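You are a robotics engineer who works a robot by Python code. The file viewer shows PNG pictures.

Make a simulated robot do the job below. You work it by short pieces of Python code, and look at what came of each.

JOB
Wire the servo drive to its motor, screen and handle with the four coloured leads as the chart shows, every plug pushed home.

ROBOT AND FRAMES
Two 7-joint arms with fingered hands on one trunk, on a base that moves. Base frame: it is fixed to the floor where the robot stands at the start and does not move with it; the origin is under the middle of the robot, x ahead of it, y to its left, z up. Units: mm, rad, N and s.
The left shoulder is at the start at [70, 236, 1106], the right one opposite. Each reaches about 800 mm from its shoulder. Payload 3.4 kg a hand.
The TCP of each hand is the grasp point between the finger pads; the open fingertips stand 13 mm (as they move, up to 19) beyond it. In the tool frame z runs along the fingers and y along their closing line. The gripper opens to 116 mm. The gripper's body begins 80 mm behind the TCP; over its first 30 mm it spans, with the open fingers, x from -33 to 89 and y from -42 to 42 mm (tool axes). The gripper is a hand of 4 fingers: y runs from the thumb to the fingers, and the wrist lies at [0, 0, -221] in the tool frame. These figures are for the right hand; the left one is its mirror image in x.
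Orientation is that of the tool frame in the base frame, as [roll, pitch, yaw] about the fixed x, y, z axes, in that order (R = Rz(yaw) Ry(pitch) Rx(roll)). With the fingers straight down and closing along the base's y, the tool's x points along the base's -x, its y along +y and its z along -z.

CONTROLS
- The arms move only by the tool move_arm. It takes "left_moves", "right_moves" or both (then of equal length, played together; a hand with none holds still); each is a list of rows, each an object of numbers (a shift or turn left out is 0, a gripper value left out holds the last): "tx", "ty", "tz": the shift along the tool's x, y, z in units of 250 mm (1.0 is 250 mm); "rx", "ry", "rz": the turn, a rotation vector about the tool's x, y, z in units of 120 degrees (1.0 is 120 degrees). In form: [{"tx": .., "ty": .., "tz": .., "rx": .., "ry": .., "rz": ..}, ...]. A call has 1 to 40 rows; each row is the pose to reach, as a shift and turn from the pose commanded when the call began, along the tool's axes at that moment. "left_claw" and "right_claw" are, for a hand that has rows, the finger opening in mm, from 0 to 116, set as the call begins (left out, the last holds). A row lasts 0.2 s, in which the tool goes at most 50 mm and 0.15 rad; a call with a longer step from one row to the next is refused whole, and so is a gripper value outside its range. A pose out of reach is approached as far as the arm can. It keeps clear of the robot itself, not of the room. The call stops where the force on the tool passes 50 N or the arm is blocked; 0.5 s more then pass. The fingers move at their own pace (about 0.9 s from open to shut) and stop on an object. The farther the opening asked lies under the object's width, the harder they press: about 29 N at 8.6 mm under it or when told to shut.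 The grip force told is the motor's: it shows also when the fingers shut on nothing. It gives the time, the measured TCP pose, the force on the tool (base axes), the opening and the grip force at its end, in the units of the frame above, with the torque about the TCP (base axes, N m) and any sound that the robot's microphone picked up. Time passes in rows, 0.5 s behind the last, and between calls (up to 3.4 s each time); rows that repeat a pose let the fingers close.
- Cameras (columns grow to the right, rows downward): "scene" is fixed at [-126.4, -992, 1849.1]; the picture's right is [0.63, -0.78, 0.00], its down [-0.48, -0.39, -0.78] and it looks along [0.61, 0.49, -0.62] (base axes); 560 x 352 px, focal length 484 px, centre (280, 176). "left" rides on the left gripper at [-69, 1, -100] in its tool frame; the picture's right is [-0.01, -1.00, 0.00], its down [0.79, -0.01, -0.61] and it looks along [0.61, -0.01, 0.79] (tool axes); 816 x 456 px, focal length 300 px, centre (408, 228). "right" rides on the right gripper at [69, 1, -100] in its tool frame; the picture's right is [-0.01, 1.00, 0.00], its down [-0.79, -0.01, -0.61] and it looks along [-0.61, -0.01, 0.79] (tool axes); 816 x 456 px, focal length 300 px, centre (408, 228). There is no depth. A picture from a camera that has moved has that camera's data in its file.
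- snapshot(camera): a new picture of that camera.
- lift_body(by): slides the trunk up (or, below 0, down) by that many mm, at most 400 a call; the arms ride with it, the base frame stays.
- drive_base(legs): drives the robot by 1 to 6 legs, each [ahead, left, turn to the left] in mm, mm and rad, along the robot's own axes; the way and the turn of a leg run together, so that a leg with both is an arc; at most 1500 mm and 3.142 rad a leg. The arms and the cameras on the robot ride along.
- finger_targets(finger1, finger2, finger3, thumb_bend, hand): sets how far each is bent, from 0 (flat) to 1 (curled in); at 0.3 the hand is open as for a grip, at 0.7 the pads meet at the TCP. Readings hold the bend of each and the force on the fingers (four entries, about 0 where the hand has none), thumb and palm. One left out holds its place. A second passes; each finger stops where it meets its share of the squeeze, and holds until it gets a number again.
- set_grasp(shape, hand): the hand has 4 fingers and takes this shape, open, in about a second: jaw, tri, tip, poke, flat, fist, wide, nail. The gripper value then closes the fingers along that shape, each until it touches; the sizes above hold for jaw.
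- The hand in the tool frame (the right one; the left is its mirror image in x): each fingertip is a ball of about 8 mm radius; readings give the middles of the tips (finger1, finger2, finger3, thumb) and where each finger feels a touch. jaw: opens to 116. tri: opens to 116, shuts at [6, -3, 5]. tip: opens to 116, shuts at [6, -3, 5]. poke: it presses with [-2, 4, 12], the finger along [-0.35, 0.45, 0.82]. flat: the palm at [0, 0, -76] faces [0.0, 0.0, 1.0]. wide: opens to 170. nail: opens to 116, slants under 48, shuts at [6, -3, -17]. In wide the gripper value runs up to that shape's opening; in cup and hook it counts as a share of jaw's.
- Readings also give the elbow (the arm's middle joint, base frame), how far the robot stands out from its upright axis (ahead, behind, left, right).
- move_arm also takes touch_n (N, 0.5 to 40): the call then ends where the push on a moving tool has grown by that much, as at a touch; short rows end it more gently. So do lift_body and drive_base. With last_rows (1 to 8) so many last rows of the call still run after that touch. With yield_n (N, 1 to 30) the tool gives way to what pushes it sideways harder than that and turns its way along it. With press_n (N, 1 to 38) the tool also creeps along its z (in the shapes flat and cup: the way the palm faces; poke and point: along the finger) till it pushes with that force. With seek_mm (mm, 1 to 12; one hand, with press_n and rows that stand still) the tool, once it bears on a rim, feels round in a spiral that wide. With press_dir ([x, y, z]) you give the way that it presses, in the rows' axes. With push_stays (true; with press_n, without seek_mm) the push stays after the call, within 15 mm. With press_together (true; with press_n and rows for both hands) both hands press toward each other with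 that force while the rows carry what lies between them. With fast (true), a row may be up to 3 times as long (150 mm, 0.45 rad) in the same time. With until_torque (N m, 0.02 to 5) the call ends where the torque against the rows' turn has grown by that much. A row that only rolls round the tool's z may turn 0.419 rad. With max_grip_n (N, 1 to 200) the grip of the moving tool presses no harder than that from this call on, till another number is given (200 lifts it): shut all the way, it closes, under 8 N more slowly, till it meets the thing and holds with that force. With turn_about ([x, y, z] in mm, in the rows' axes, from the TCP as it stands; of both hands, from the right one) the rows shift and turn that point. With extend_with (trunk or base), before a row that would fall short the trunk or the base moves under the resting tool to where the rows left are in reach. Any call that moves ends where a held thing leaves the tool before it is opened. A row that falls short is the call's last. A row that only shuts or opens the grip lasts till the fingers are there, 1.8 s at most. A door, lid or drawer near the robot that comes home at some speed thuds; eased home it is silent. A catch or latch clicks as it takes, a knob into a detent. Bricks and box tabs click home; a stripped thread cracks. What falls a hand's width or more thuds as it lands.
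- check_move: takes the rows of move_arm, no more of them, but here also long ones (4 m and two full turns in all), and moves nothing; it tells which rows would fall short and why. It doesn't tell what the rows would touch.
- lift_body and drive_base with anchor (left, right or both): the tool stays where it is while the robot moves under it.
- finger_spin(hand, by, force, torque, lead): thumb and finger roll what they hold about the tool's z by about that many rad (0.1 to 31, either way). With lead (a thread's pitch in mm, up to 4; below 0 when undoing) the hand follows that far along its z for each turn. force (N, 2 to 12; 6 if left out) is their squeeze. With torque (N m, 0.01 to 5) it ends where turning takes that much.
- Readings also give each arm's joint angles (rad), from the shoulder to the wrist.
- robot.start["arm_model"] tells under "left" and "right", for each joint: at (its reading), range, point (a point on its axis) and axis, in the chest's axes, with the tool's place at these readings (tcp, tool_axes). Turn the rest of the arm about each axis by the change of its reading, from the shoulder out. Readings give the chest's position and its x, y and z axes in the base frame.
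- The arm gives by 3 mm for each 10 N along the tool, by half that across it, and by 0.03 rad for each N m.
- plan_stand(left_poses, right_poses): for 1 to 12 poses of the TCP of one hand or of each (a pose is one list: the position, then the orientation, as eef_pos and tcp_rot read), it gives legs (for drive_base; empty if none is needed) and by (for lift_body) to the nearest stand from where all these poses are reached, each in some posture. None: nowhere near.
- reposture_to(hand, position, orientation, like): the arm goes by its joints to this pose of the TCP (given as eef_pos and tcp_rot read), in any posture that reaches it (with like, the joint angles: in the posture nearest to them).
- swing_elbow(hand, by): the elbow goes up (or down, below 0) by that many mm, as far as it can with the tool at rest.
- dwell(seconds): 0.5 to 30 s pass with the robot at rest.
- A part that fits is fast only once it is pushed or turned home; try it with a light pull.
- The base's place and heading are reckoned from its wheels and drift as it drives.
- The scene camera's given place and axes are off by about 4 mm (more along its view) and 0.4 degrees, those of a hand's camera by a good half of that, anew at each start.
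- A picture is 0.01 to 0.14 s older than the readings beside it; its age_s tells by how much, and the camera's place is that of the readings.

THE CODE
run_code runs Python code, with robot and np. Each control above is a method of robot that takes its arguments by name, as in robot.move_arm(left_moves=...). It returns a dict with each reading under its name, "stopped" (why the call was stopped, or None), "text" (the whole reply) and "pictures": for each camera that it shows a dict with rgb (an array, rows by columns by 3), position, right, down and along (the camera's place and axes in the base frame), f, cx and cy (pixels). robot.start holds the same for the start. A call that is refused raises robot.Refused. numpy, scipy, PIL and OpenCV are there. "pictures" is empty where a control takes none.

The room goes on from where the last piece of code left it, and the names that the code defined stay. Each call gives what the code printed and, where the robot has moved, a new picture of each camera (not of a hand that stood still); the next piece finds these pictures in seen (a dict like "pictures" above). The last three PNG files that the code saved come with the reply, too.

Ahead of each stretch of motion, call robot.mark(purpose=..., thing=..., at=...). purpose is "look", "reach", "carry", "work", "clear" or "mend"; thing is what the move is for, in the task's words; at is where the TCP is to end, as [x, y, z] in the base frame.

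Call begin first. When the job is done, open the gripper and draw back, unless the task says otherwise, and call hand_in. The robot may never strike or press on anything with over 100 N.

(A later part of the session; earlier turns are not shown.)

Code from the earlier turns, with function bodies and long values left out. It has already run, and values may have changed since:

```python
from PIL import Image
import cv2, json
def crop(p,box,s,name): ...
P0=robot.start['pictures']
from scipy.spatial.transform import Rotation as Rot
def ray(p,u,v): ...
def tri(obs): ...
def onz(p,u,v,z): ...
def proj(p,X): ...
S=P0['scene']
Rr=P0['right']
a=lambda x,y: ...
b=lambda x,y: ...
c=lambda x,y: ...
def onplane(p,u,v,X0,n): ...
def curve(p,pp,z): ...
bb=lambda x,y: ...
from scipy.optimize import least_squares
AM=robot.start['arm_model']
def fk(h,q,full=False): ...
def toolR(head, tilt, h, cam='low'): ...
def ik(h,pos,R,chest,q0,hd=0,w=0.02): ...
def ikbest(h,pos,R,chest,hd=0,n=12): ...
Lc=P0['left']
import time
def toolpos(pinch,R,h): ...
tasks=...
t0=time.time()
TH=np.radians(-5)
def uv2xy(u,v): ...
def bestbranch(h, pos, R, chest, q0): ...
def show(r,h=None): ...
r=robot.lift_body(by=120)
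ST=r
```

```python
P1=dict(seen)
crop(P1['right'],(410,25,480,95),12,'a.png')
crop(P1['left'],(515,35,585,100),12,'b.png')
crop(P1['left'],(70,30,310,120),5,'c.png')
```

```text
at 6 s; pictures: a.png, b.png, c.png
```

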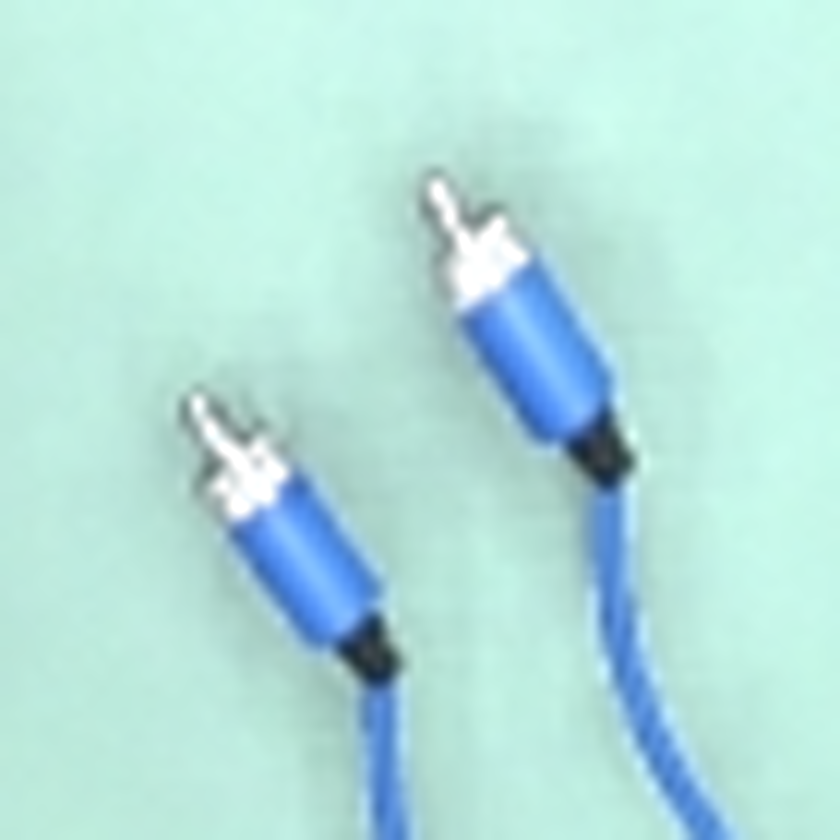

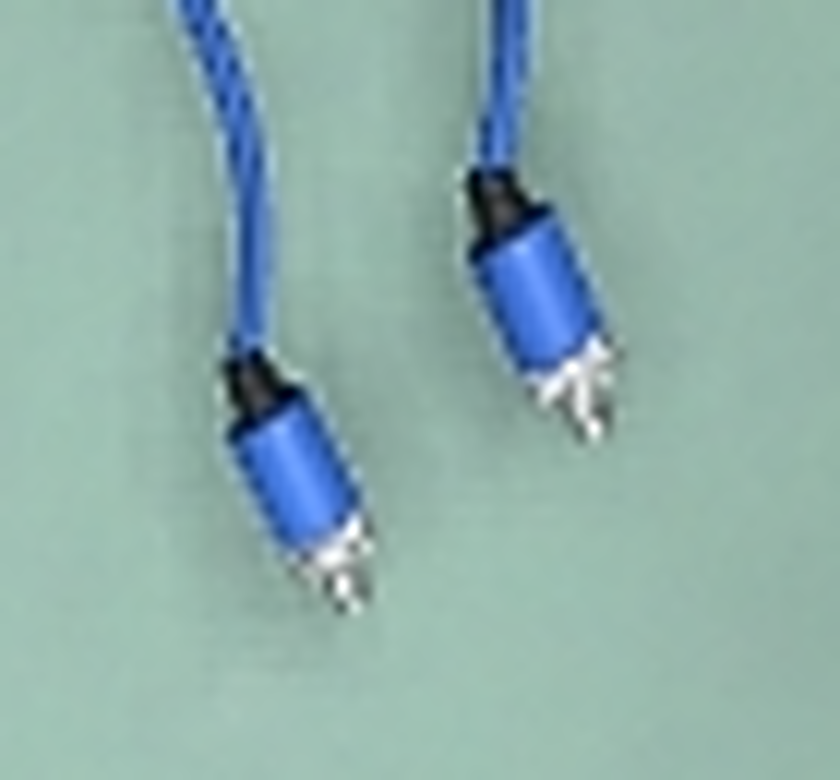

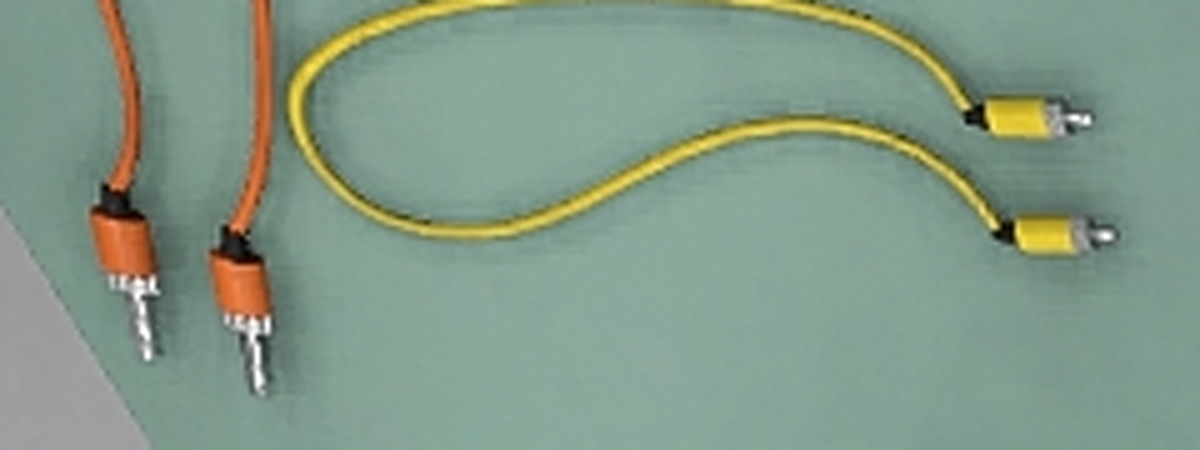

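```python
R1=P1['right'];L1=P1['left']
ra=lambda x,y:(410+x/12,25+y/12)
la=lambda x,y:(515+x/12,35+y/12)
for nm,r_,l_ in [('b1 tip',(432,172),(355,612)),('b1 front',(493,282),(325,535)),('b1 rear',(575,425),(265,408)),('b1 boot',(612,480),(242,355)),
                 ('b2 tip',(190,388),(598,442)),('b2 front',(262,497),(568,357)),('b2 rear',(348,630),(510,228)),('b2 boot',(385,680),(488,175))]:
    x,e=tri([(R1,*ra(*r_)),(L1,*la(*l_))]);print(nm,x.round(1),e,onz(R1,*ra(*r_),865).round(1),onz(L1,*la(*l_),865).round(1))
crop(R1,(370,185,580,280),6,'a.png')
```

```text
b1 tip [ 540.  -639.2  863.6] [0.0, 0.0] [ 539.9 -639.4  865. ] [ 540.3 -638.6  865. ]
b1 front [ 553.1 -631.3  866.3] [0.4, 0.4] [ 553.6 -631.4  865. ] [ 552.4 -631.6  865. ]
b1 rear [ 572.1 -619.7  863. ] [0.5, 0.5] [ 572.2 -620.2  865. ] [ 572.  -618.6  865. ]
b1 boot [ 579.8 -614.6  862.8] [0.3, 0.3] [ 579.6 -615.   865. ] [ 580.  -613.6  865. ]
b2 tip [ 562.3 -673.6  862.8] [0.1, 0.1] [ 562.1 -673.7  865. ] [ 562.7 -672.5  865. ]
b2 front [ 576.1 -664.4  866.9] [0.4, 0.4] [ 576.7 -664.5  865. ] [ 575.4 -665.   865. ]
b2 rear [ 594.7 -652.6  864.4] [0.6, 0.6] [ 595.1 -653.   865. ] [ 594.3 -652.   865. ]
b2 boot [ 602.1 -647.6  864.3] [0.4, 0.4] [ 602.3 -647.9  865. ] [ 601.9 -647.   865. ]
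at 6 s; pictures: a.png
```

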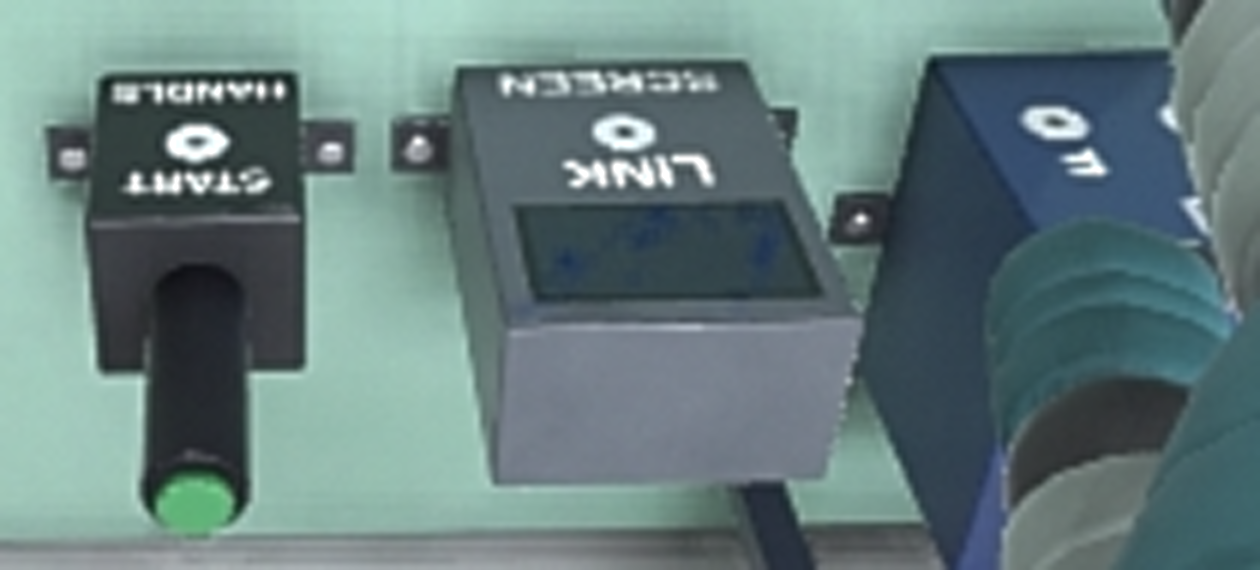

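```python
def chest(r): return np.array(r['chest position']),np.array(r['chest axes']).T
def simjoint(h,q0,q1,r,n=11):
    c,Rc=chest(r)
    for s in np.linspace(0,1,n):
        T,RT,P=fk(h,np.array(q0)*(1-s)+np.array(q1)*s,True)
        print(round(s,1),'tcp',(c+Rc@T).round(0),'z',(Rc@RT[:,2]).round(2),'wr',(c+Rc@P[5]).round(0),'el',(c+Rc@P[3]).round(0))
Rg=toolR(-148,30,'right');pre=toolpos((562.6,-625.5,965),Rg,'right')
q1=bestbranch('right',pre,Rg,ST['chest position'],[1.46,0.52,-1.98,1.68,1.66,-1.59,2.03]);print(pre,q1)
print(chest(ST)[1])
simjoint('right',ST['right_joint angles'],q1[0],ST)
```

```text
[ 561.90329086 -629.4728874   972.33012702] ([1.8, 0.48, -2.02, 1.8, 1.99, -1.64, 2.12], np.float64(0.0), 0.37, [319.0, -339.0, 47.0])
[[ 9.957e-01  9.310e-02  1.900e-03]
 [-9.310e-02  9.957e-01 -7.000e-04]
 [-1.900e-03  5.000e-04  1.000e+00]]
0.0 tcp [ 551. -702. 1338.] z [ 0.  0. -1.] wr [ 551. -703. 1559.] el [ 293. -833. 1462.]
0.1 tcp [ 587. -709. 1370.] z [ 0.27  0.52 -0.81] wr [ 527. -824. 1550.] el [ 254. -880. 1427.]
0.2 tcp [ 628. -750. 1427.] z [ 0.54  0.77 -0.34] wr [ 509. -921. 1503.] el [ 231. -920. 1377.]
0.3 tcp [ 671. -832. 1463.] z [0.72 0.68 0.15] wr [ 512. -982. 1430.] el [ 229. -949. 1321.]
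0.4 tcp [ 727. -913. 1434.] z [0.85 0.38 0.37] wr [ 540. -998. 1351.] el [ 249. -965. 1266.]
0.5 tcp [ 797. -934. 1341.] z [0.95 0.16 0.26] wr [ 586. -969. 1283.] el [ 287. -969. 1222.]
0.6 tcp [ 852. -864. 1219.] z [ 0.98  0.17 -0.08] wr [ 635. -902. 1237.] el [ 339. -960. 1195.]
0.7 tcp [ 849. -735. 1105.] z [ 0.81  0.34 -0.48] wr [ 670. -811. 1211.] el [ 394. -939. 1188.]
0.8 tcp [ 773. -623. 1017.] z [ 0.41  0.41 -0.82] wr [ 683. -714. 1197.] el [ 447. -907. 1201.]
0.9 tcp [ 658. -588.  966.] z [-0.07  0.19 -0.98] wr [ 674. -630. 1183.] el [ 488. -867. 1230.]
1.0 tcp [ 560. -631.  972.] z [-0.43 -0.26 -0.86] wr [ 654. -572. 1163.] el [ 514. -821. 1271.]
at 6 s; pictures: none, as the robot has not moved
```

```python
def rpy(R): return Rot.from_matrix(R).as_euler('xyz').tolist()
robot.mark(purpose='reach',thing='blue lead, first plug',at=[562,-629,872])
r=robot.set_grasp(shape='tip',hand='right')
pre=toolpos((562.6,-625.5,985),Rg,'right')
try:
    r=robot.reposture_to(hand='right',position=pre.tolist(),orientation=rpy(Rg),like=[1.8,0.55,-2.02,1.8,1.99,-1.68,2.12]);show(r,'right');ST=r
except robot.Refused as e: print('refused',e)
```

```text
t 12.7 stopped: None
right {'eef_pos': [562.5, -629.0, 992.0], 'tcp_rot': [-3.139, 0.525, 0.558], 'wrist_force': [-0.8, -0.5, -0.7], 'moment': [0.02, -0.01, 0.01], 'opening': 116.0, 'finger_force': 0.1, 'bend': [0.3, 0.3, 0.3, 0.3], 'finger forces': [0.1, 0.1, 0.0, 0.1, 0.1, 0.0], 'fingertips': [[19.7, 66.0, 4.9], [-19.4, 66.2, 4.7], [-18.2, -66.0, 4.7], [19.0, -66.0, 4.5]], 'joint angles': [1.765, 0.508, -1.923, 1.803, 1.974, -1.723, 2.15], 'elbow': [512.6, -826.7, 1269.8]}
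{'robot x, y, heading': [227.5, -450.8, -0.091], 'chest position': [229.4, -453.5, 1227.6]}
at 13 s; pictures: scene, right
```

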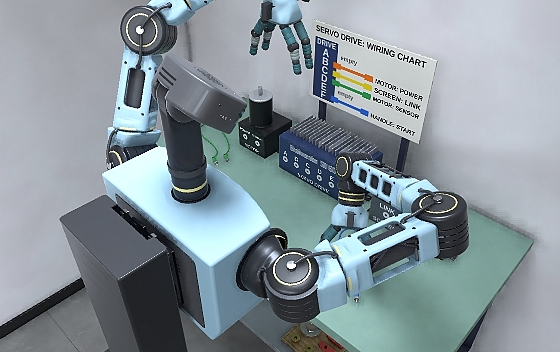

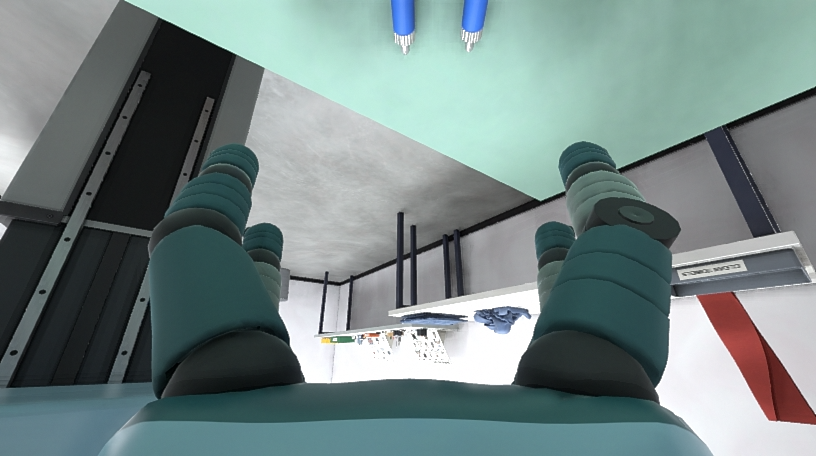

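```python
from scipy.spatial.transform import Slerp
def pose(r,h): return np.array(r[h+'_eef_pos'],float),Rot.from_euler('xyz',r[h+'_tcp_rot']).as_matrix()
CMD={'right':(pre.copy(),Rg.copy()),'left':pose(ST,'left')}
def mkrows(p0,R0,poses):
    rows=[]
    for p,R in poses:
        t=R0.T@(np.array(p)-p0)/250;rv=Rot.from_matrix(R0.T@R).as_rotvec()/np.radians(120)
        rows.append(dict(tx=float(t[0]),ty=float(t[1]),tz=float(t[2]),rx=float(rv[0]),ry=float(rv[1]),rz=float(rv[2])))
    return rows
def line(p0,R0,p1,R1,step=35,astep=0.12,ease=True):
    ang=np.linalg.norm(Rot.from_matrix(R0.T@R1).as_rotvec());d=np.linalg.norm(np.array(p1)-p0)
    n=max(1,int(np.ceil(max(d/step,ang/astep)*(1.3 if ease else 1))))
    sl=Slerp([0,1],Rot.from_matrix([R0,R1]));out=[]
    for i in range(1,n+1):
        s=i/n
        if ease: s=0.5*s+0.5*(3*s*s-2*s**3)
        out.append((p0+(np.array(p1)-p0)*s,sl(min(s,1)).as_matrix()))
    return out
LOG=[]
def go(h,poses,claw=None,quiet=False,**kw):
    global ST
    p0,R0=CMD[h];args={h+'_moves':mkrows(p0,R0,poses)}
    if claw is not None: args[h+'_claw']=float(claw)
    r=robot.move_arm(**args,**kw);ST=r;LOG.append(r)
    pm,Rm=pose(r,h)
    if r['stopped'] or 'press_n' in kw or np.linalg.norm(pm-poses[-1][0])>5: CMD[h]=(pm,Rm)
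    else: CMD[h]=(np.array(poses[-1][0],float),poses[-1][1])
    if not quiet:
        show(r,h);print('err',(pm-poses[-1][0]).round(1),np.degrees(Rot.from_matrix(Rm@poses[-1][1].T).as_rotvec()).round(2))
    return r
def goto(h,p,R=None,step=35,**kw):
    p0,R0=CMD[h]
    return go(h,line(p0,R0,np.array(p,float),R0 if R is None else R,step=step),**kw)
P2=seen['right']
for u,v in [(405,53),(403,34),(469,51),(472,31)]: print(onz(P2,u,v,864.5).round(1))
r=goto('right',toolpos((562.6,-625.5,905),Rg,'right'),step=22,claw=36)
```

```text
[ 538.7 -639.9  864.5]
[ 548.8 -632.4  864.5]
[ 561.3 -674.3  864.5]
[ 572.  -667.   864.5]
t 14.3 stopped: None
right {'eef_pos': [560.5, -629.3, 910.9], 'tcp_rot': [-3.139, 0.527, 0.558], 'wrist_force': [-0.6, 0.0, -0.6], 'moment': [0.0, 0.03, 0.01], 'opening': 36.9, 'finger_force': 0.0, 'bend': [0.57, 0.57, 0.57, 0.58], 'finger forces': [0.0, 0.0, 0.0, 0.1, 0.0, 0.0], 'fingertips': [[18.8, 26.9, 4.9], [-18.9, 26.1, 4.4], [-19.3, -26.4, 5.4], [18.6, -25.7, 5.4]], 'joint angles': [1.644, 0.454, -2.028, 1.735, 1.864, -1.58, 2.126], 'elbow': [520.0, -813.8, 1227.9]}
{"right joints allow a turn about the tool's z of": [0.873, -5.061], 'robot x, y, heading': [227.5, -450.8, -0.091], 'chest position': [229.1, -453.0, 1223.2]}
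err [-1.4  0.2 -1.4] [ 0.01  0.23 -0.1 ]
at 14 s; pictures: scene, right
```

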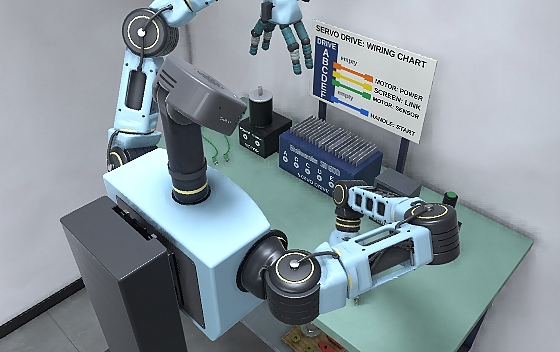

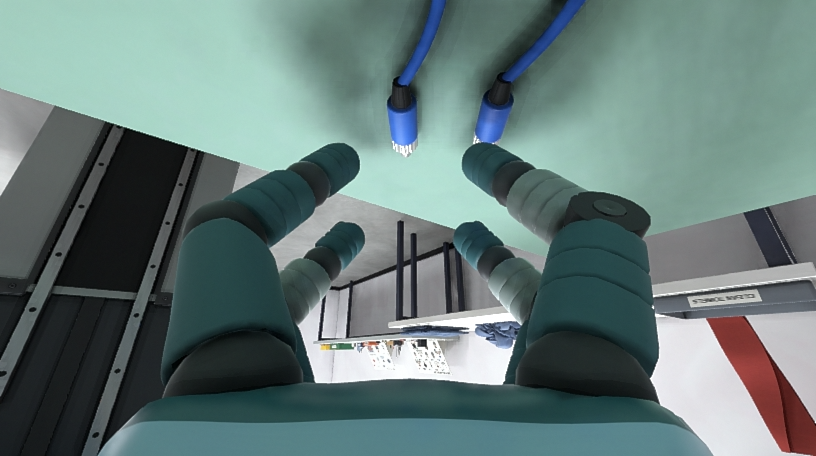

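```python
P3=seen['right'];S3=ST
def t2b(r,h,x): p,R=pose(r,h);return p+R@np.array(x,float)
def annot(p,box,s,name,pts=(),circ=()):
    x0,y0,x1,y1=box
    c=cv2.resize(p['rgb'][y0:y1,x0:x1],None,fx=s,fy=s,interpolation=cv2.INTER_CUBIC).copy()
    f=lambda uv:(int(round((uv[0]-x0)*s)),int(round((uv[1]-y0)*s)))
    for X in pts:
        cv2.drawMarker(c,f(proj(p,X)),(255,0,0),cv2.MARKER_CROSS,12,1)
    for X,rad in circ:
        d=np.array(X)-np.array(p['position']);n=d/np.linalg.norm(d);e1=np.cross(n,p['right']);e1/=np.linalg.norm(e1);e2=np.cross(n,e1)
        pp=np.array([f(proj(p,X+rad*(np.cos(t)*e1+np.sin(t)*e2))) for t in np.linspace(0,6.283,40)],np.int32)
        cv2.polylines(c,[pp],True,(255,255,0),1)
    Image.fromarray(c).save(name)
tips=[t2b(S3,'right',x) for x in S3['right_fingertips']]
annot(P3,(310,60,530,270),5,'a.png',pts=[(540,-639.2,864.5),(553.1,-631.3,864.5),(572.1,-619.7,864.5),(579.8,-614.6,864.5)],circ=[(t,8) for t in tips])
```

```text
at 14 s; pictures: a.png
```

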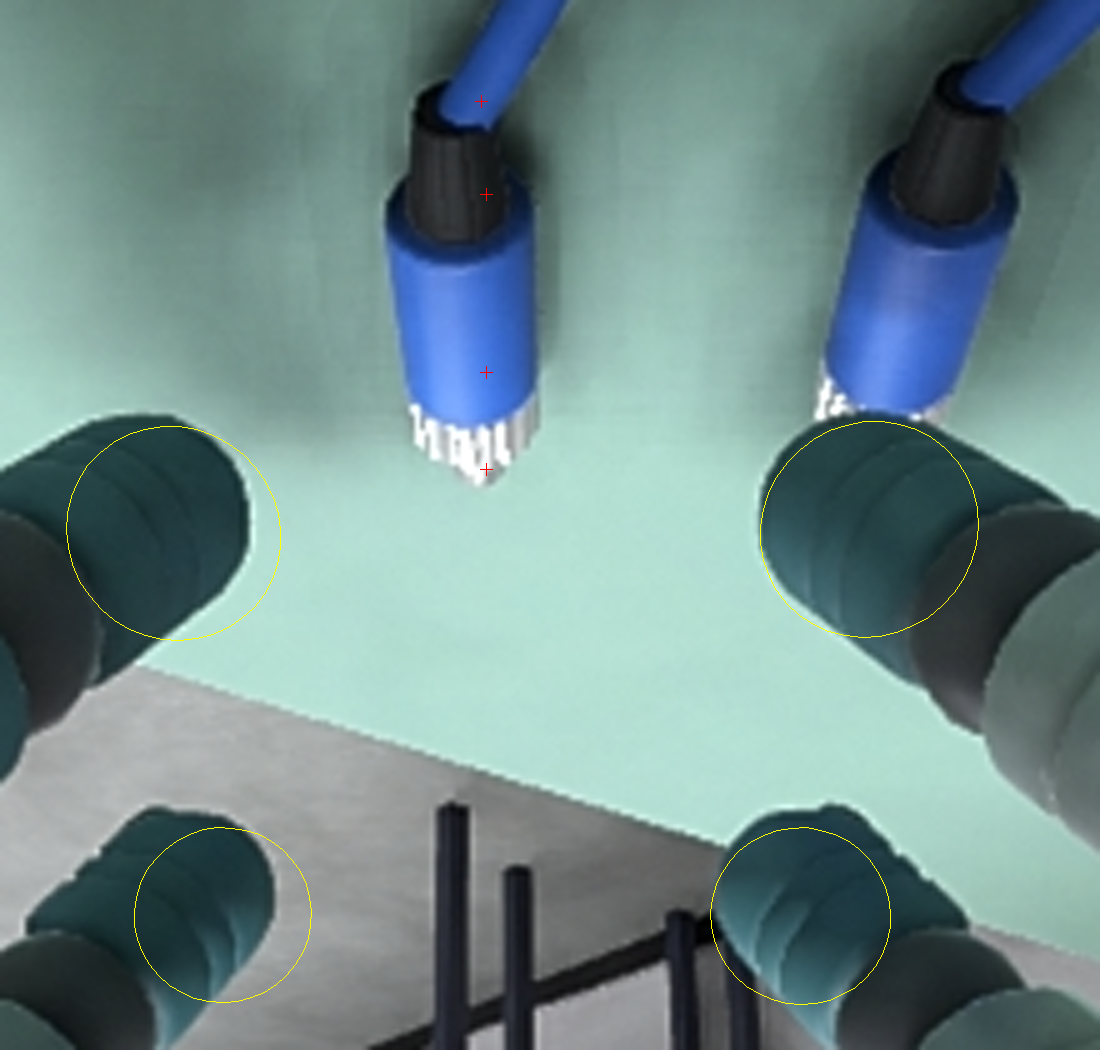

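```python
PIN={'right':np.array([-19,0,5.]),'left':np.array([19,0,5.])}
def tp(pinch,R,h): return np.array(pinch,float)-R@PIN[h]
TILT=8
Rg=toolR(-148.3,TILT,'right')
robot.mark(purpose='reach',thing='blue lead, first plug',at=tp((564,-624.6,865.5),Rg,'right').tolist())
r=goto('right',tp((564,-624.6,893),Rg,'right'),Rg,quiet=True);show(r,'right')
r=robot.finger_targets(hand='right',finger1=0.08,thumb_bend=0.08,finger2=0.59,finger3=0.59);show(r,'right');ST=r
```

```text
t 15.8 stopped: None
right {'eef_pos': [582.3, -615.2, 895.0], 'tcp_rot': [-3.142, 0.138, 0.559], 'wrist_force': [0.8, -0.1, -0.6], 'moment': [0.01, 0.01, -0.01], 'opening': 35.7, 'finger_force': 0.2, 'bend': [0.58, 0.58, 0.58, 0.58], 'finger forces': [0.0, 0.1, 0.0, 0.1, 0.0, 0.0], 'fingertips': [[19.7, 26.1, 4.1], [-19.6, 26.2, 4.9], [-18.5, -26.0, 3.5], [18.6, -25.7, 5.4]], 'joint angles': [1.669, 0.63, -2.026, 1.995, 1.567, -1.281, 2.253], 'elbow': [495.8, -856.6, 1235.2]}
{"right joints allow a turn about the tool's z of": [0.698, -5.236], 'robot x, y, heading': [227.5, -450.8, -0.091], 'chest position': [228.8, -453.4, 1223.2]}
t 17.2 stopped: None
right {'eef_pos': [582.4, -615.1, 895.0], 'tcp_rot': [-3.142, 0.138, 0.559], 'wrist_force': [0.6, -1.3, 0.0], 'moment': [0.0, 0.03, -0.01], 'opening': 141.4, 'finger_force': 0.1, 'bend': [0.25, 0.59, 0.59, 0.1], 'finger forces': [0.0, 0.1, 0.1, 0.0, 0.0, 0.0], 'fingertips': [[19.0, 70.5, 0.0], [-19.1, 24.6, 3.7], [-18.9, -24.0, 4.0], [19.0, -86.0, -5.5]], 'joint angles': [1.669, 0.632, -2.026, 1.995, 1.567, -1.281, 2.253], 'elbow': [495.8, -856.6, 1235.2]}
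{'robot x, y, heading': [227.5, -450.8, -0.091], 'chest position': [229.0, -453.2, 1223.2]}
at 17 s; pictures: scene, right
```

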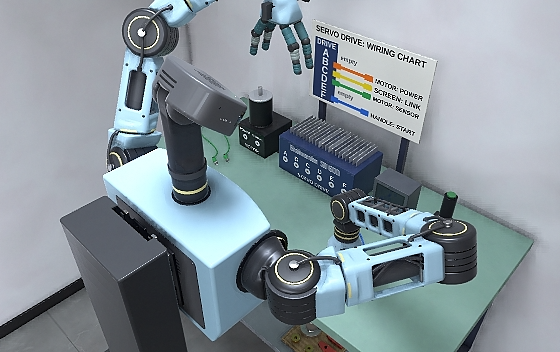

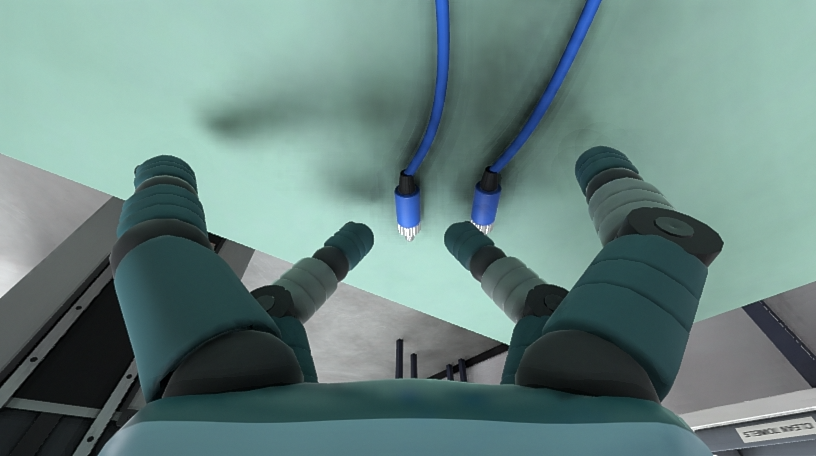

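```python
s=robot.snapshot(camera='right');print(s['text']);P4=s['pictures']['right']
print({k:v for k,v in P4.items() if k!='rgb'})
Image.fromarray(P4['rgb']).save('b.png')
tips=[t2b(ST,'right',x) for x in ST['right_fingertips']];print(np.round(tips,1))
annot(P4,(330,140,520,270),6,'a.png',pts=[(540,-639.2,864.5),(553.1,-631.3,864.5),(572.1,-619.7,864.5),(579.8,-614.6,864.5)],circ=[(t,8) for t in tips[1:3]])
```

```text
taken
{'position': array([ 650.4, -569.9,  984.7]), 'right': array([ 5.221e-01, -8.530e-01, -2.000e-04]), 'down': array([-0.6002, -0.3676,  0.7104]), 'along': array([-0.6061, -0.3707, -0.7038]), 'f': 299.5, 'cx': 408.0, 'cy': 228.0, 'age_s': 0.034}
[[ 635.7 -664.9  892.4]
 [ 579.  -646.3  894. ]
 [ 553.3 -605.   893.6]
 [ 553.4 -531.8  897.8]]
at 17 s; pictures: b.png, a.png
```

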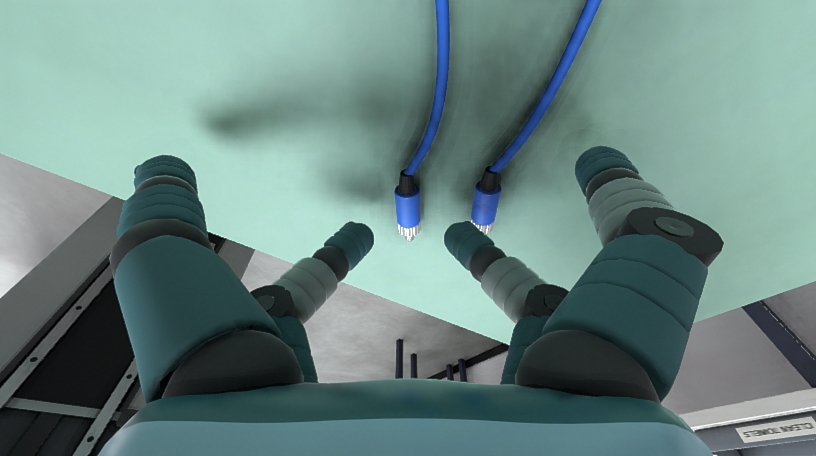

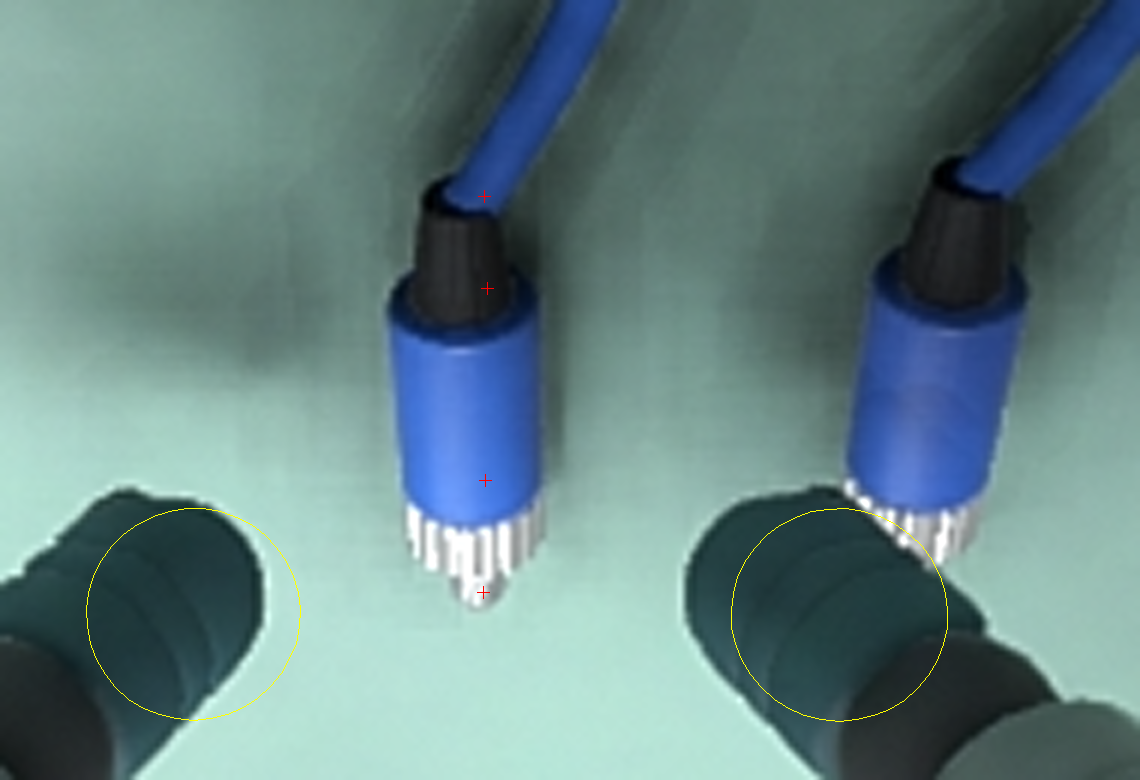

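```python
r=robot.finger_targets(hand='right',finger1=0.05,finger2=0.61,finger3=0.61);show(r,'right');ST=r
```

```text
t 18.2 stopped: None
right {'eef_pos': [582.4, -615.1, 895.0], 'tcp_rot': [-3.142, 0.138, 0.559], 'wrist_force': [-0.2, 0.5, -0.3], 'moment': [0.01, -0.02, -0.03], 'opening': 157.7, 'finger_force': 0.0, 'bend': [0.07, 0.61, 0.61, 0.06], 'finger forces': [0.0, 0.1, 0.0, 0.0, 0.1, 0.0], 'fingertips': [[19.2, 86.6, -7.6], [-18.4, 21.4, 3.2], [-19.5, -20.9, 3.8], [19.2, -86.0, -5.9]], 'joint angles': [1.669, 0.632, -2.026, 1.995, 1.567, -1.281, 2.253], 'elbow': [495.8, -856.6, 1235.2]}
{'robot x, y, heading': [227.5, -450.8, -0.091], 'chest position': [229.0, -453.2, 1223.2]}
at 18 s; pictures: scene, right
```

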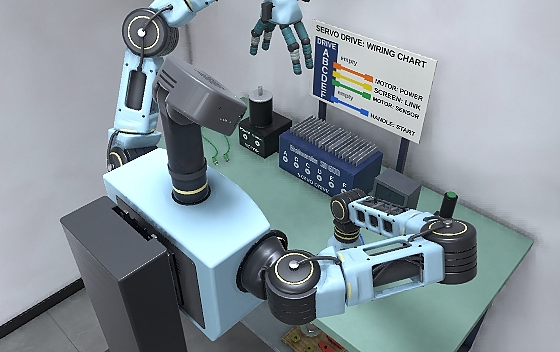

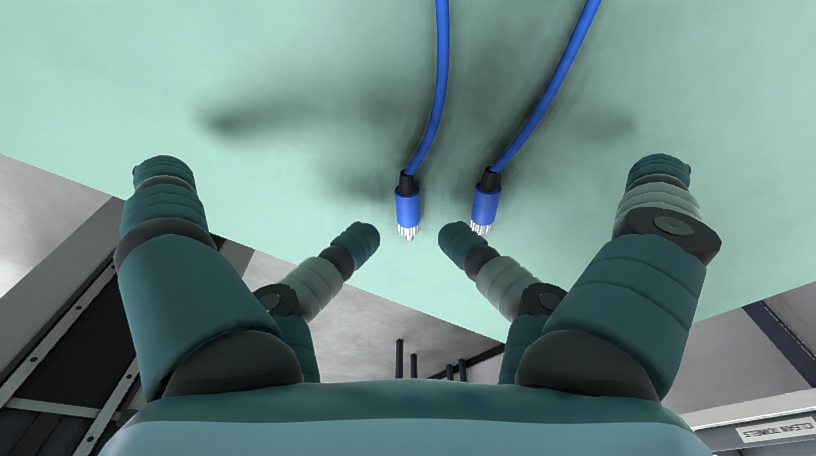

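```python
def hv(hd): return np.array([np.cos(np.radians(hd)),np.sin(np.radians(hd)),0.])
p0,R0=CMD['right']
tgt=p0+hv(-148.3)*2
poses=[(tgt+np.array([0,0,-d]),R0) for d in (10,18,22,25,27,29,31,33)]
r=go('right',poses,touch_n=3)
print('pinch',t2b(r,'right',PIN['right']))
```

```text
t 20.2 stopped: stopped in row 6 (right hand): the force on the tool changed by as much as was asked; the commanded pose now lies on the row's line, as far along as the tool got
right {'eef_pos': [578.8, -615.6, 872.5], 'tcp_rot': [3.141, 0.142, 0.557], 'wrist_force': [-0.4, -0.4, 3.2], 'moment': [-0.04, 0.07, -0.04], 'opening': 159.1, 'finger_force': 1.7, 'bend': [0.05, 0.61, 0.61, 0.06], 'finger forces': [0.1, 2.3, 1.7, 0.1, 0.0, 0.1], 'fingertips': [[18.7, 87.8, -8.8], [-19.1, 21.0, 5.2], [-18.9, -20.9, 5.3], [19.2, -86.0, -5.9]], 'joint angles': [1.627, 0.611, -2.065, 1.969, 1.522, -1.236, 2.262], 'elbow': [498.6, -852.8, 1224.2]}
{"right joints allow a turn about the tool's z of": [0.698, -5.236], 'robot x, y, heading': [227.5, -450.8, -0.091], 'chest position': [227.8, -453.2, 1226.0], 'stopped in row 6 (right hand)': "the force on the tool changed by as much as was asked; the commanded pose now lies on the row's line, as far along as the tool got"}
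err [-0.1 -0.2 10.2] [-0.1   0.1   0.22]
pinch [ 562.23518787 -625.91969434  870.23926828]
at 20 s; pictures: scene, right
```

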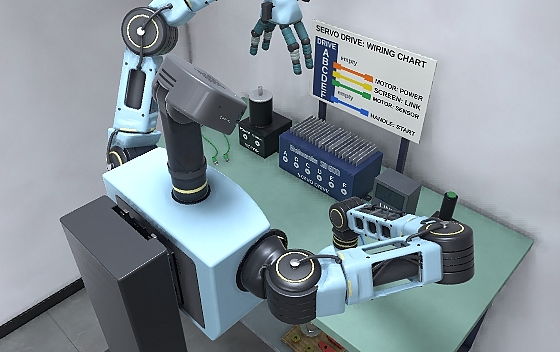

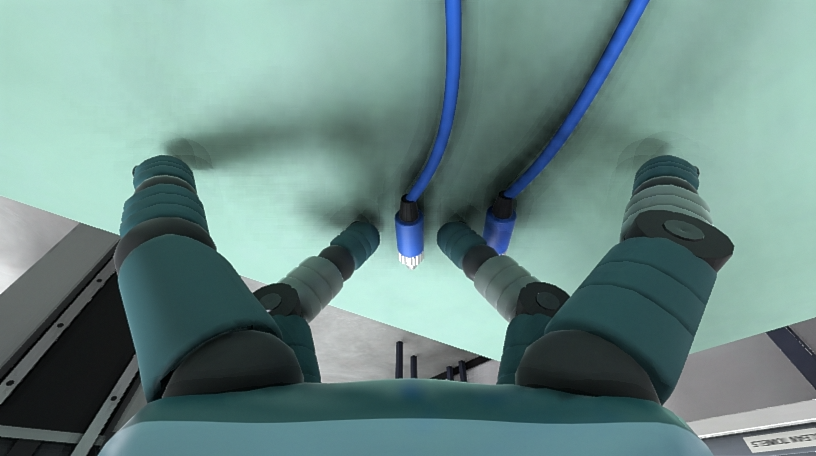

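```python
P5=seen['right'];S5=ST
tips=[t2b(ST,'right',x) for x in ST['right_fingertips']];print(np.round(tips,1))
annot(P5,(335,180,485,290),8,'a.png',pts=[(540,-639.2,864.5),(553.1,-631.3,864.5),(572.1,-619.7,864.5),(579.8,-614.6,864.5)],circ=[(t,8) for t in tips[1:3]])
print(ST['right_fingertips'], [k for k in ST.keys()])
print(ST['text'])
```

```text
[[ 642.  -679.7  878.6]
 [ 573.2 -643.8  870.1]
 [ 551.2 -608.2  869.9]
 [ 550.2 -532.1  875.6]]
[[18.7, 87.8, -8.8], [-19.1, 21.0, 5.2], [-18.9, -20.9, 5.3], [19.2, -86.0, -5.9]] ['stopped', 'text', 'time_s', 'left_eef_pos', 'left_tcp_rot', 'left_wrist_force', 'left_moment', 'left_opening', 'left_finger_force', 'left_shape', 'left_bend', 'left_finger forces', 'left_fingertips', 'left_joint angles', 'left_elbow', 'right_eef_pos', 'right_tcp_rot', 'right_wrist_force', 'right_moment', 'right_opening', 'right_finger_force', 'right_shape', 'right_bend', 'right_finger forces', 'right_fingertips', 'right_touch', 'right_joint angles', 'right_elbow', "right joints allow a turn about the tool's z of", 'trunk travel left (down, up)', 'robot x, y, heading', 'stands out', 'chest position', 'chest axes', 'stopped in row 6 (right hand)', 'pictures']
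time_s: 20.2
left_eef_pos: [630.2, -376.7, 1404.9]
left_tcp_rot: [-3.142, -0.003, 3.049]
left_wrist_force: [0.2, -0.2, -0.1]
left_moment: [-0.01, 0.01, 0.0]
left_opening: 116.0
left_finger_force: 0.0
left_shape: tip
left_bend: [0.3, 0.3, 0.3, 0.3]
left_finger forces: [0.0, 0.0, 0.1, 0.0, 0.0, 0.0]
left_fingertips: [[-18.9, 66.2, 5.1], [19.6, 65.9, 5.2], [19.1, -66.6, 4.7], [-19.3, -65.8, 4.3]]
left_joint angles: [2.782, 0.215, -2.192, 1.04, -0.463, 2.011, -0.878]
left_elbow: [432.6, -200.5, 1475.8]
right_eef_pos: [578.8, -615.6, 872.5]
right_tcp_rot: [3.141, 0.142, 0.557]
right_wrist_force: [-0.4, -0.4, 3.2]
right_moment: [-0.04, 0.07, -0.04]
right_opening: 159.1
right_finger_force: 1.7
right_shape: fingers
right_bend: [0.05, 0.61, 0.61, 0.06]
right_finger forces: [0.1, 2.3, 1.7, 0.1, 0.0, 0.1]
right_fingertips: [[18.7, 87.8, -8.8], [-19.1, 21.0, 5.2], [-18.9, -20.9, 5.3], [19.2, -86.0, -5.9]]
right_touch: [-, [-13.6, 22.0, 14.0], [-14.5, -22.9, 14.6], -]
right_joint angles: [1.627, 0.611, -2.065, 1.969, 1.522, -1.236, 2.262]
right_elbow: [498.6, -852.8, 1224.2]
right joints allow a turn about the tool's z of: [0.698, -5.236]
trunk travel left (down, up): [-733.0, 207.0]
robot x, y, heading: [227.5, -450.8, -0.091]
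stands out: [492.0, 263.0, 349.0, 443.0]
chest position: [227.8, -453.2, 1226.0]
chest axes: [[0.9957, -0.0931, -0.0022], [0.0931, 0.9957, 0.0002], [0.0022, -0.0004, 1.0]]
stopped in row 6 (right hand): the force on the tool changed by as much as was asked; the commanded pose now lies on the row's line, as far along as the tool got
at 20 s; pictures: a.png
```

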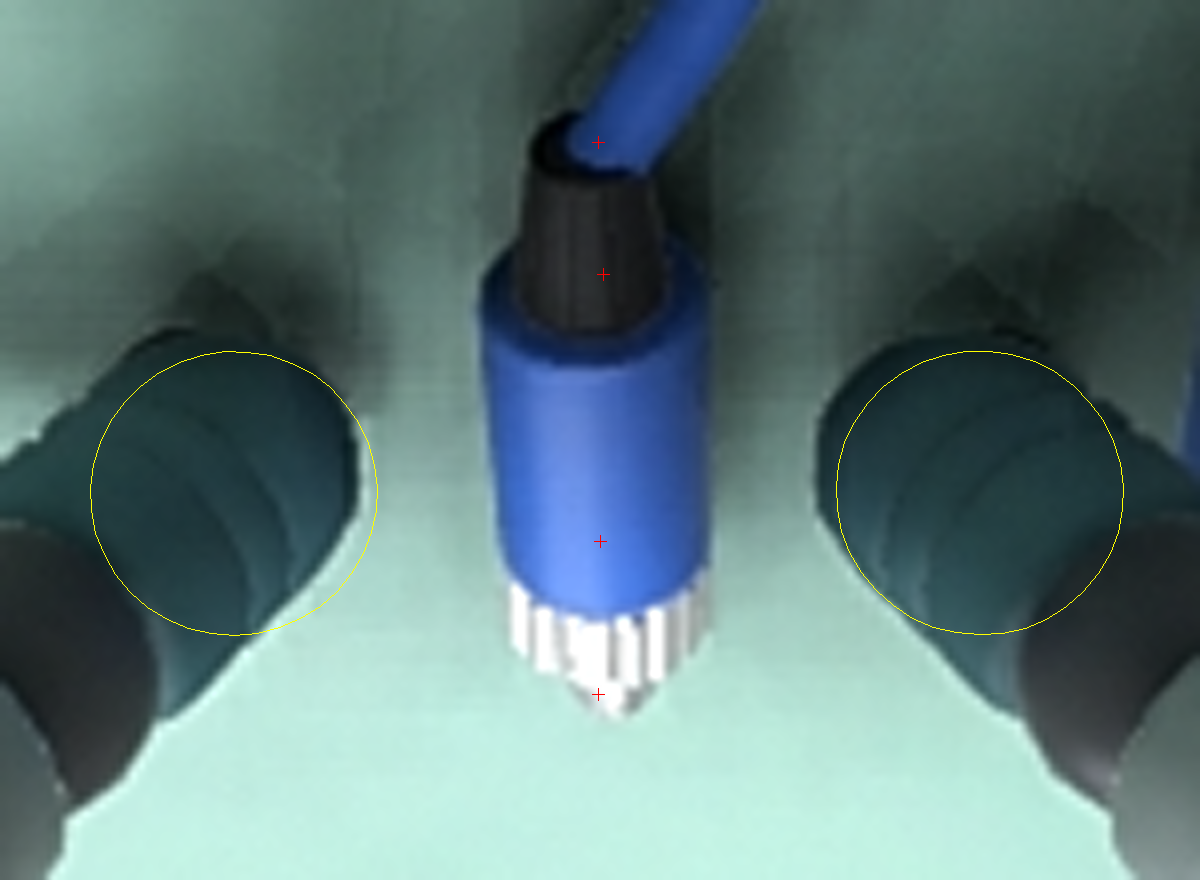

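```python
r=robot.finger_targets(hand='right',finger2=0.75,finger3=0.75);show(r,'right');ST=r;print(r.get('right_touch'))
P6=robot.snapshot(camera='right')['pictures']['right']
tips=[t2b(ST,'right',x) for x in ST['right_fingertips']]
annot(P6,(335,180,485,290),8,'a.png',circ=[(t,8) for t in tips[1:3]])
```

```text
t 21.1 stopped: None
right {'eef_pos': [578.1, -616.1, 870.2], 'tcp_rot': [3.141, 0.14, 0.557], 'wrist_force': [0.3, -0.8, 1.2], 'moment': [-0.01, 0.01, 0.04], 'opening': 159.1, 'finger_force': 2.7, 'bend': [0.05, 0.68, 0.67, 0.06], 'finger forces': [0.1, 3.1, 2.8, 0.1, 0.0, 0.1], 'fingertips': [[18.7, 87.8, -8.8], [-18.7, 11.8, 3.4], [-19.7, -12.8, 4.3], [19.2, -86.0, -5.9]], 'joint angles': [1.627, 0.611, -2.065, 1.967, 1.522, -1.232, 2.262], 'elbow': [498.6, -852.8, 1224.2]}
{'robot x, y, heading': [227.5, -450.8, -0.091], 'chest position': [227.9, -453.3, 1226.0]}
[None, [-17.6, 6.3, 6.6], [-17.7, -6.8, 5.7], None]
at 21 s; pictures: scene, a.png
```

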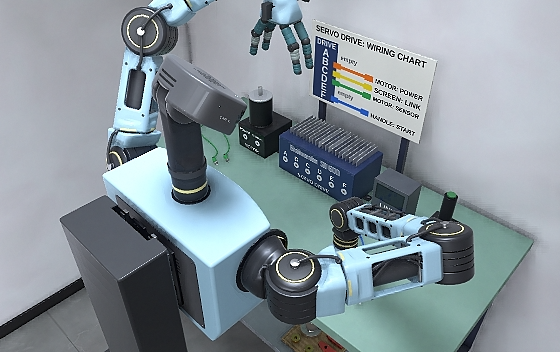

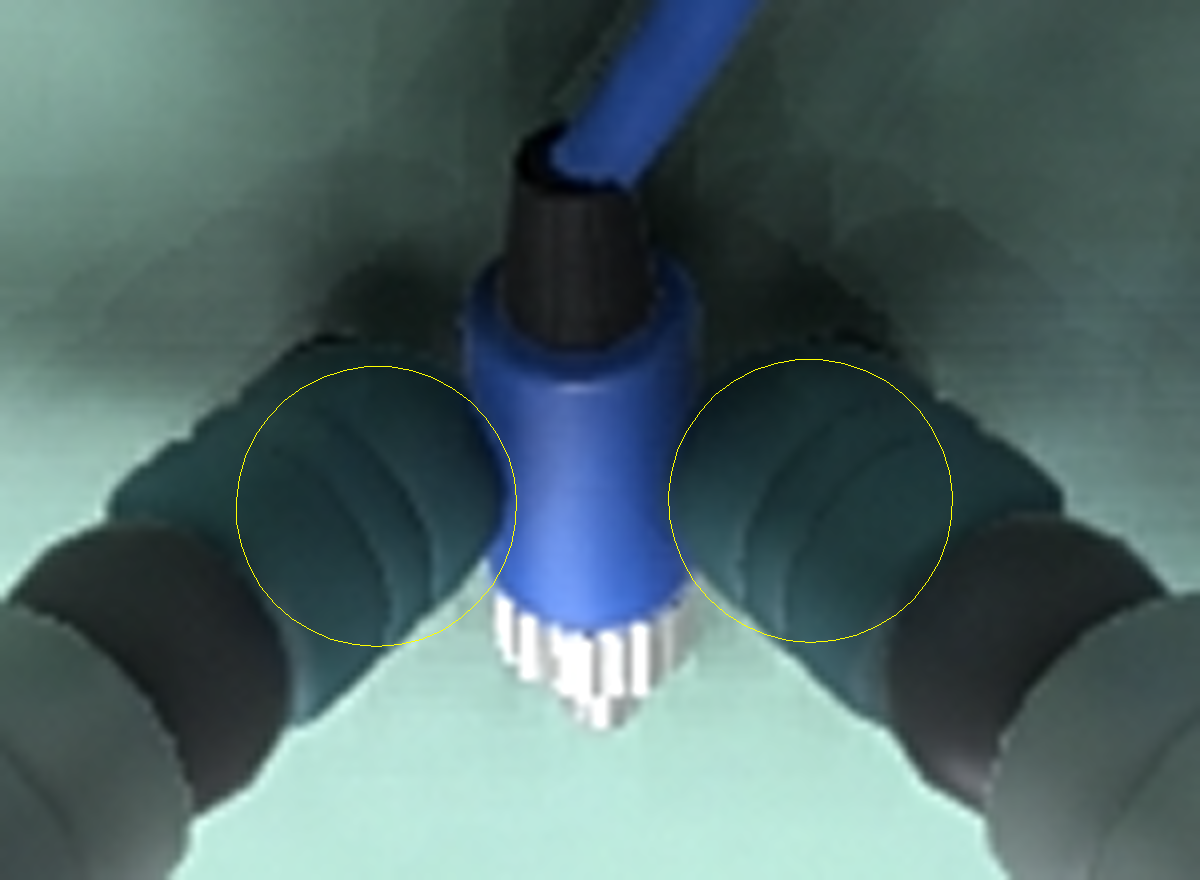

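```python
r=robot.finger_targets(hand='right',finger2=0.95,finger3=0.95);show(r,'right');ST=r;print(r.get('right_touch'))
P6=robot.snapshot(camera='right')['pictures']['right']
tips=[t2b(ST,'right',x) for x in ST['right_fingertips']]
annot(P6,(335,180,485,290),8,'a.png',circ=[(t,8) for t in tips[1:3]])
```

```text
t 22.8 stopped: None
right {'eef_pos': [578.2, -616.2, 870.5], 'tcp_rot': [3.141, 0.14, 0.557], 'wrist_force': [0.2, -1.2, 2.5], 'moment': [0.0, 0.02, 0.01], 'opening': 159.1, 'finger_force': 8.7, 'bend': [0.05, 0.68, 0.68, 0.06], 'finger forces': [0.1, 9.4, 9.0, 0.0, 0.0, 0.0], 'fingertips': [[18.7, 87.8, -8.8], [-18.9, 11.1, 4.5], [-19.0, -10.6, 4.1], [19.2, -86.0, -5.9]], 'joint angles': [1.627, 0.611, -2.065, 1.967, 1.522, -1.234, 2.26], 'elbow': [498.6, -852.8, 1224.2]}
{'robot x, y, heading': [227.5, -450.8, -0.091], 'chest position': [227.9, -453.3, 1226.0]}
[None, [-18.0, 6.3, 7.2], [-18.4, -5.8, 5.5], None]
at 23 s; pictures: scene, a.png
```

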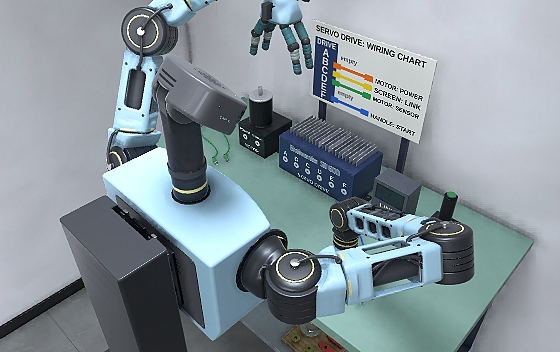

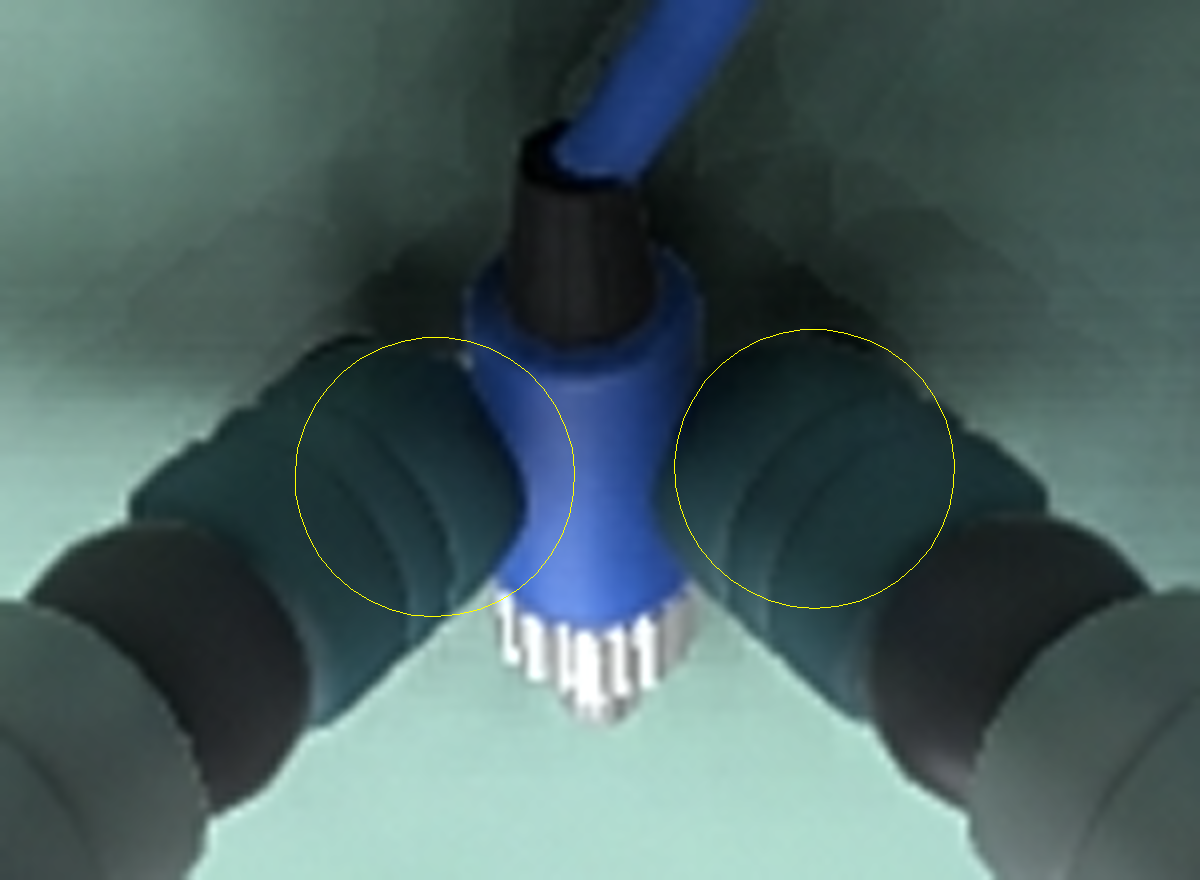

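```python
robot.mark(purpose='carry',thing='blue lead, first plug to drive socket F',at=[815,-440,912])
p0,R0=CMD['right']
r=go('right',[(p0+np.array([0,0,d]),R0) for d in (5,13,25,40,55)]);print(r.get('right_touch'))
P7=r['pictures']['right']
annot(P7,(335,180,485,290),8,'a.png')
```

```text
t 24.4 stopped: None
right {'eef_pos': [578.4, -616.2, 925.7], 'tcp_rot': [-3.14, 0.135, 0.558], 'wrist_force': [-0.1, -0.6, 0.2], 'moment': [0.0, 0.01, 0.03], 'opening': 159.1, 'finger_force': 7.8, 'bend': [0.05, 0.68, 0.68, 0.06], 'finger forces': [0.1, 7.8, 8.0, 0.1, 0.0, 0.0], 'fingertips': [[18.7, 87.8, -8.8], [-18.9, 11.1, 4.5], [-19.0, -10.6, 4.1], [19.2, -86.0, -5.9]], 'joint angles': [1.719, 0.667, -1.984, 2.042, 1.618, -1.335, 2.253], 'elbow': [486.2, -859.1, 1250.2]}
{"right joints allow a turn about the tool's z of": [0.698, -5.236], 'robot x, y, heading': [227.5, -450.8, -0.091], 'chest position': [227.9, -453.3, 1226.0]}
err [-0.4 -0.6 -1.8] [ 0.32 -0.27  0.04]
[None, [-17.9, 5.7, 5.7], [-18.6, -6.3, 5.4], None]
Traceback (most recent call last):
  File "code22", line 5, in <module>
    P7=r['pictures']['right']
       ~~~~~~~~~~~~~^^^^^^^^^
KeyError: 'right'
at 25 s; pictures: scene, right
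```

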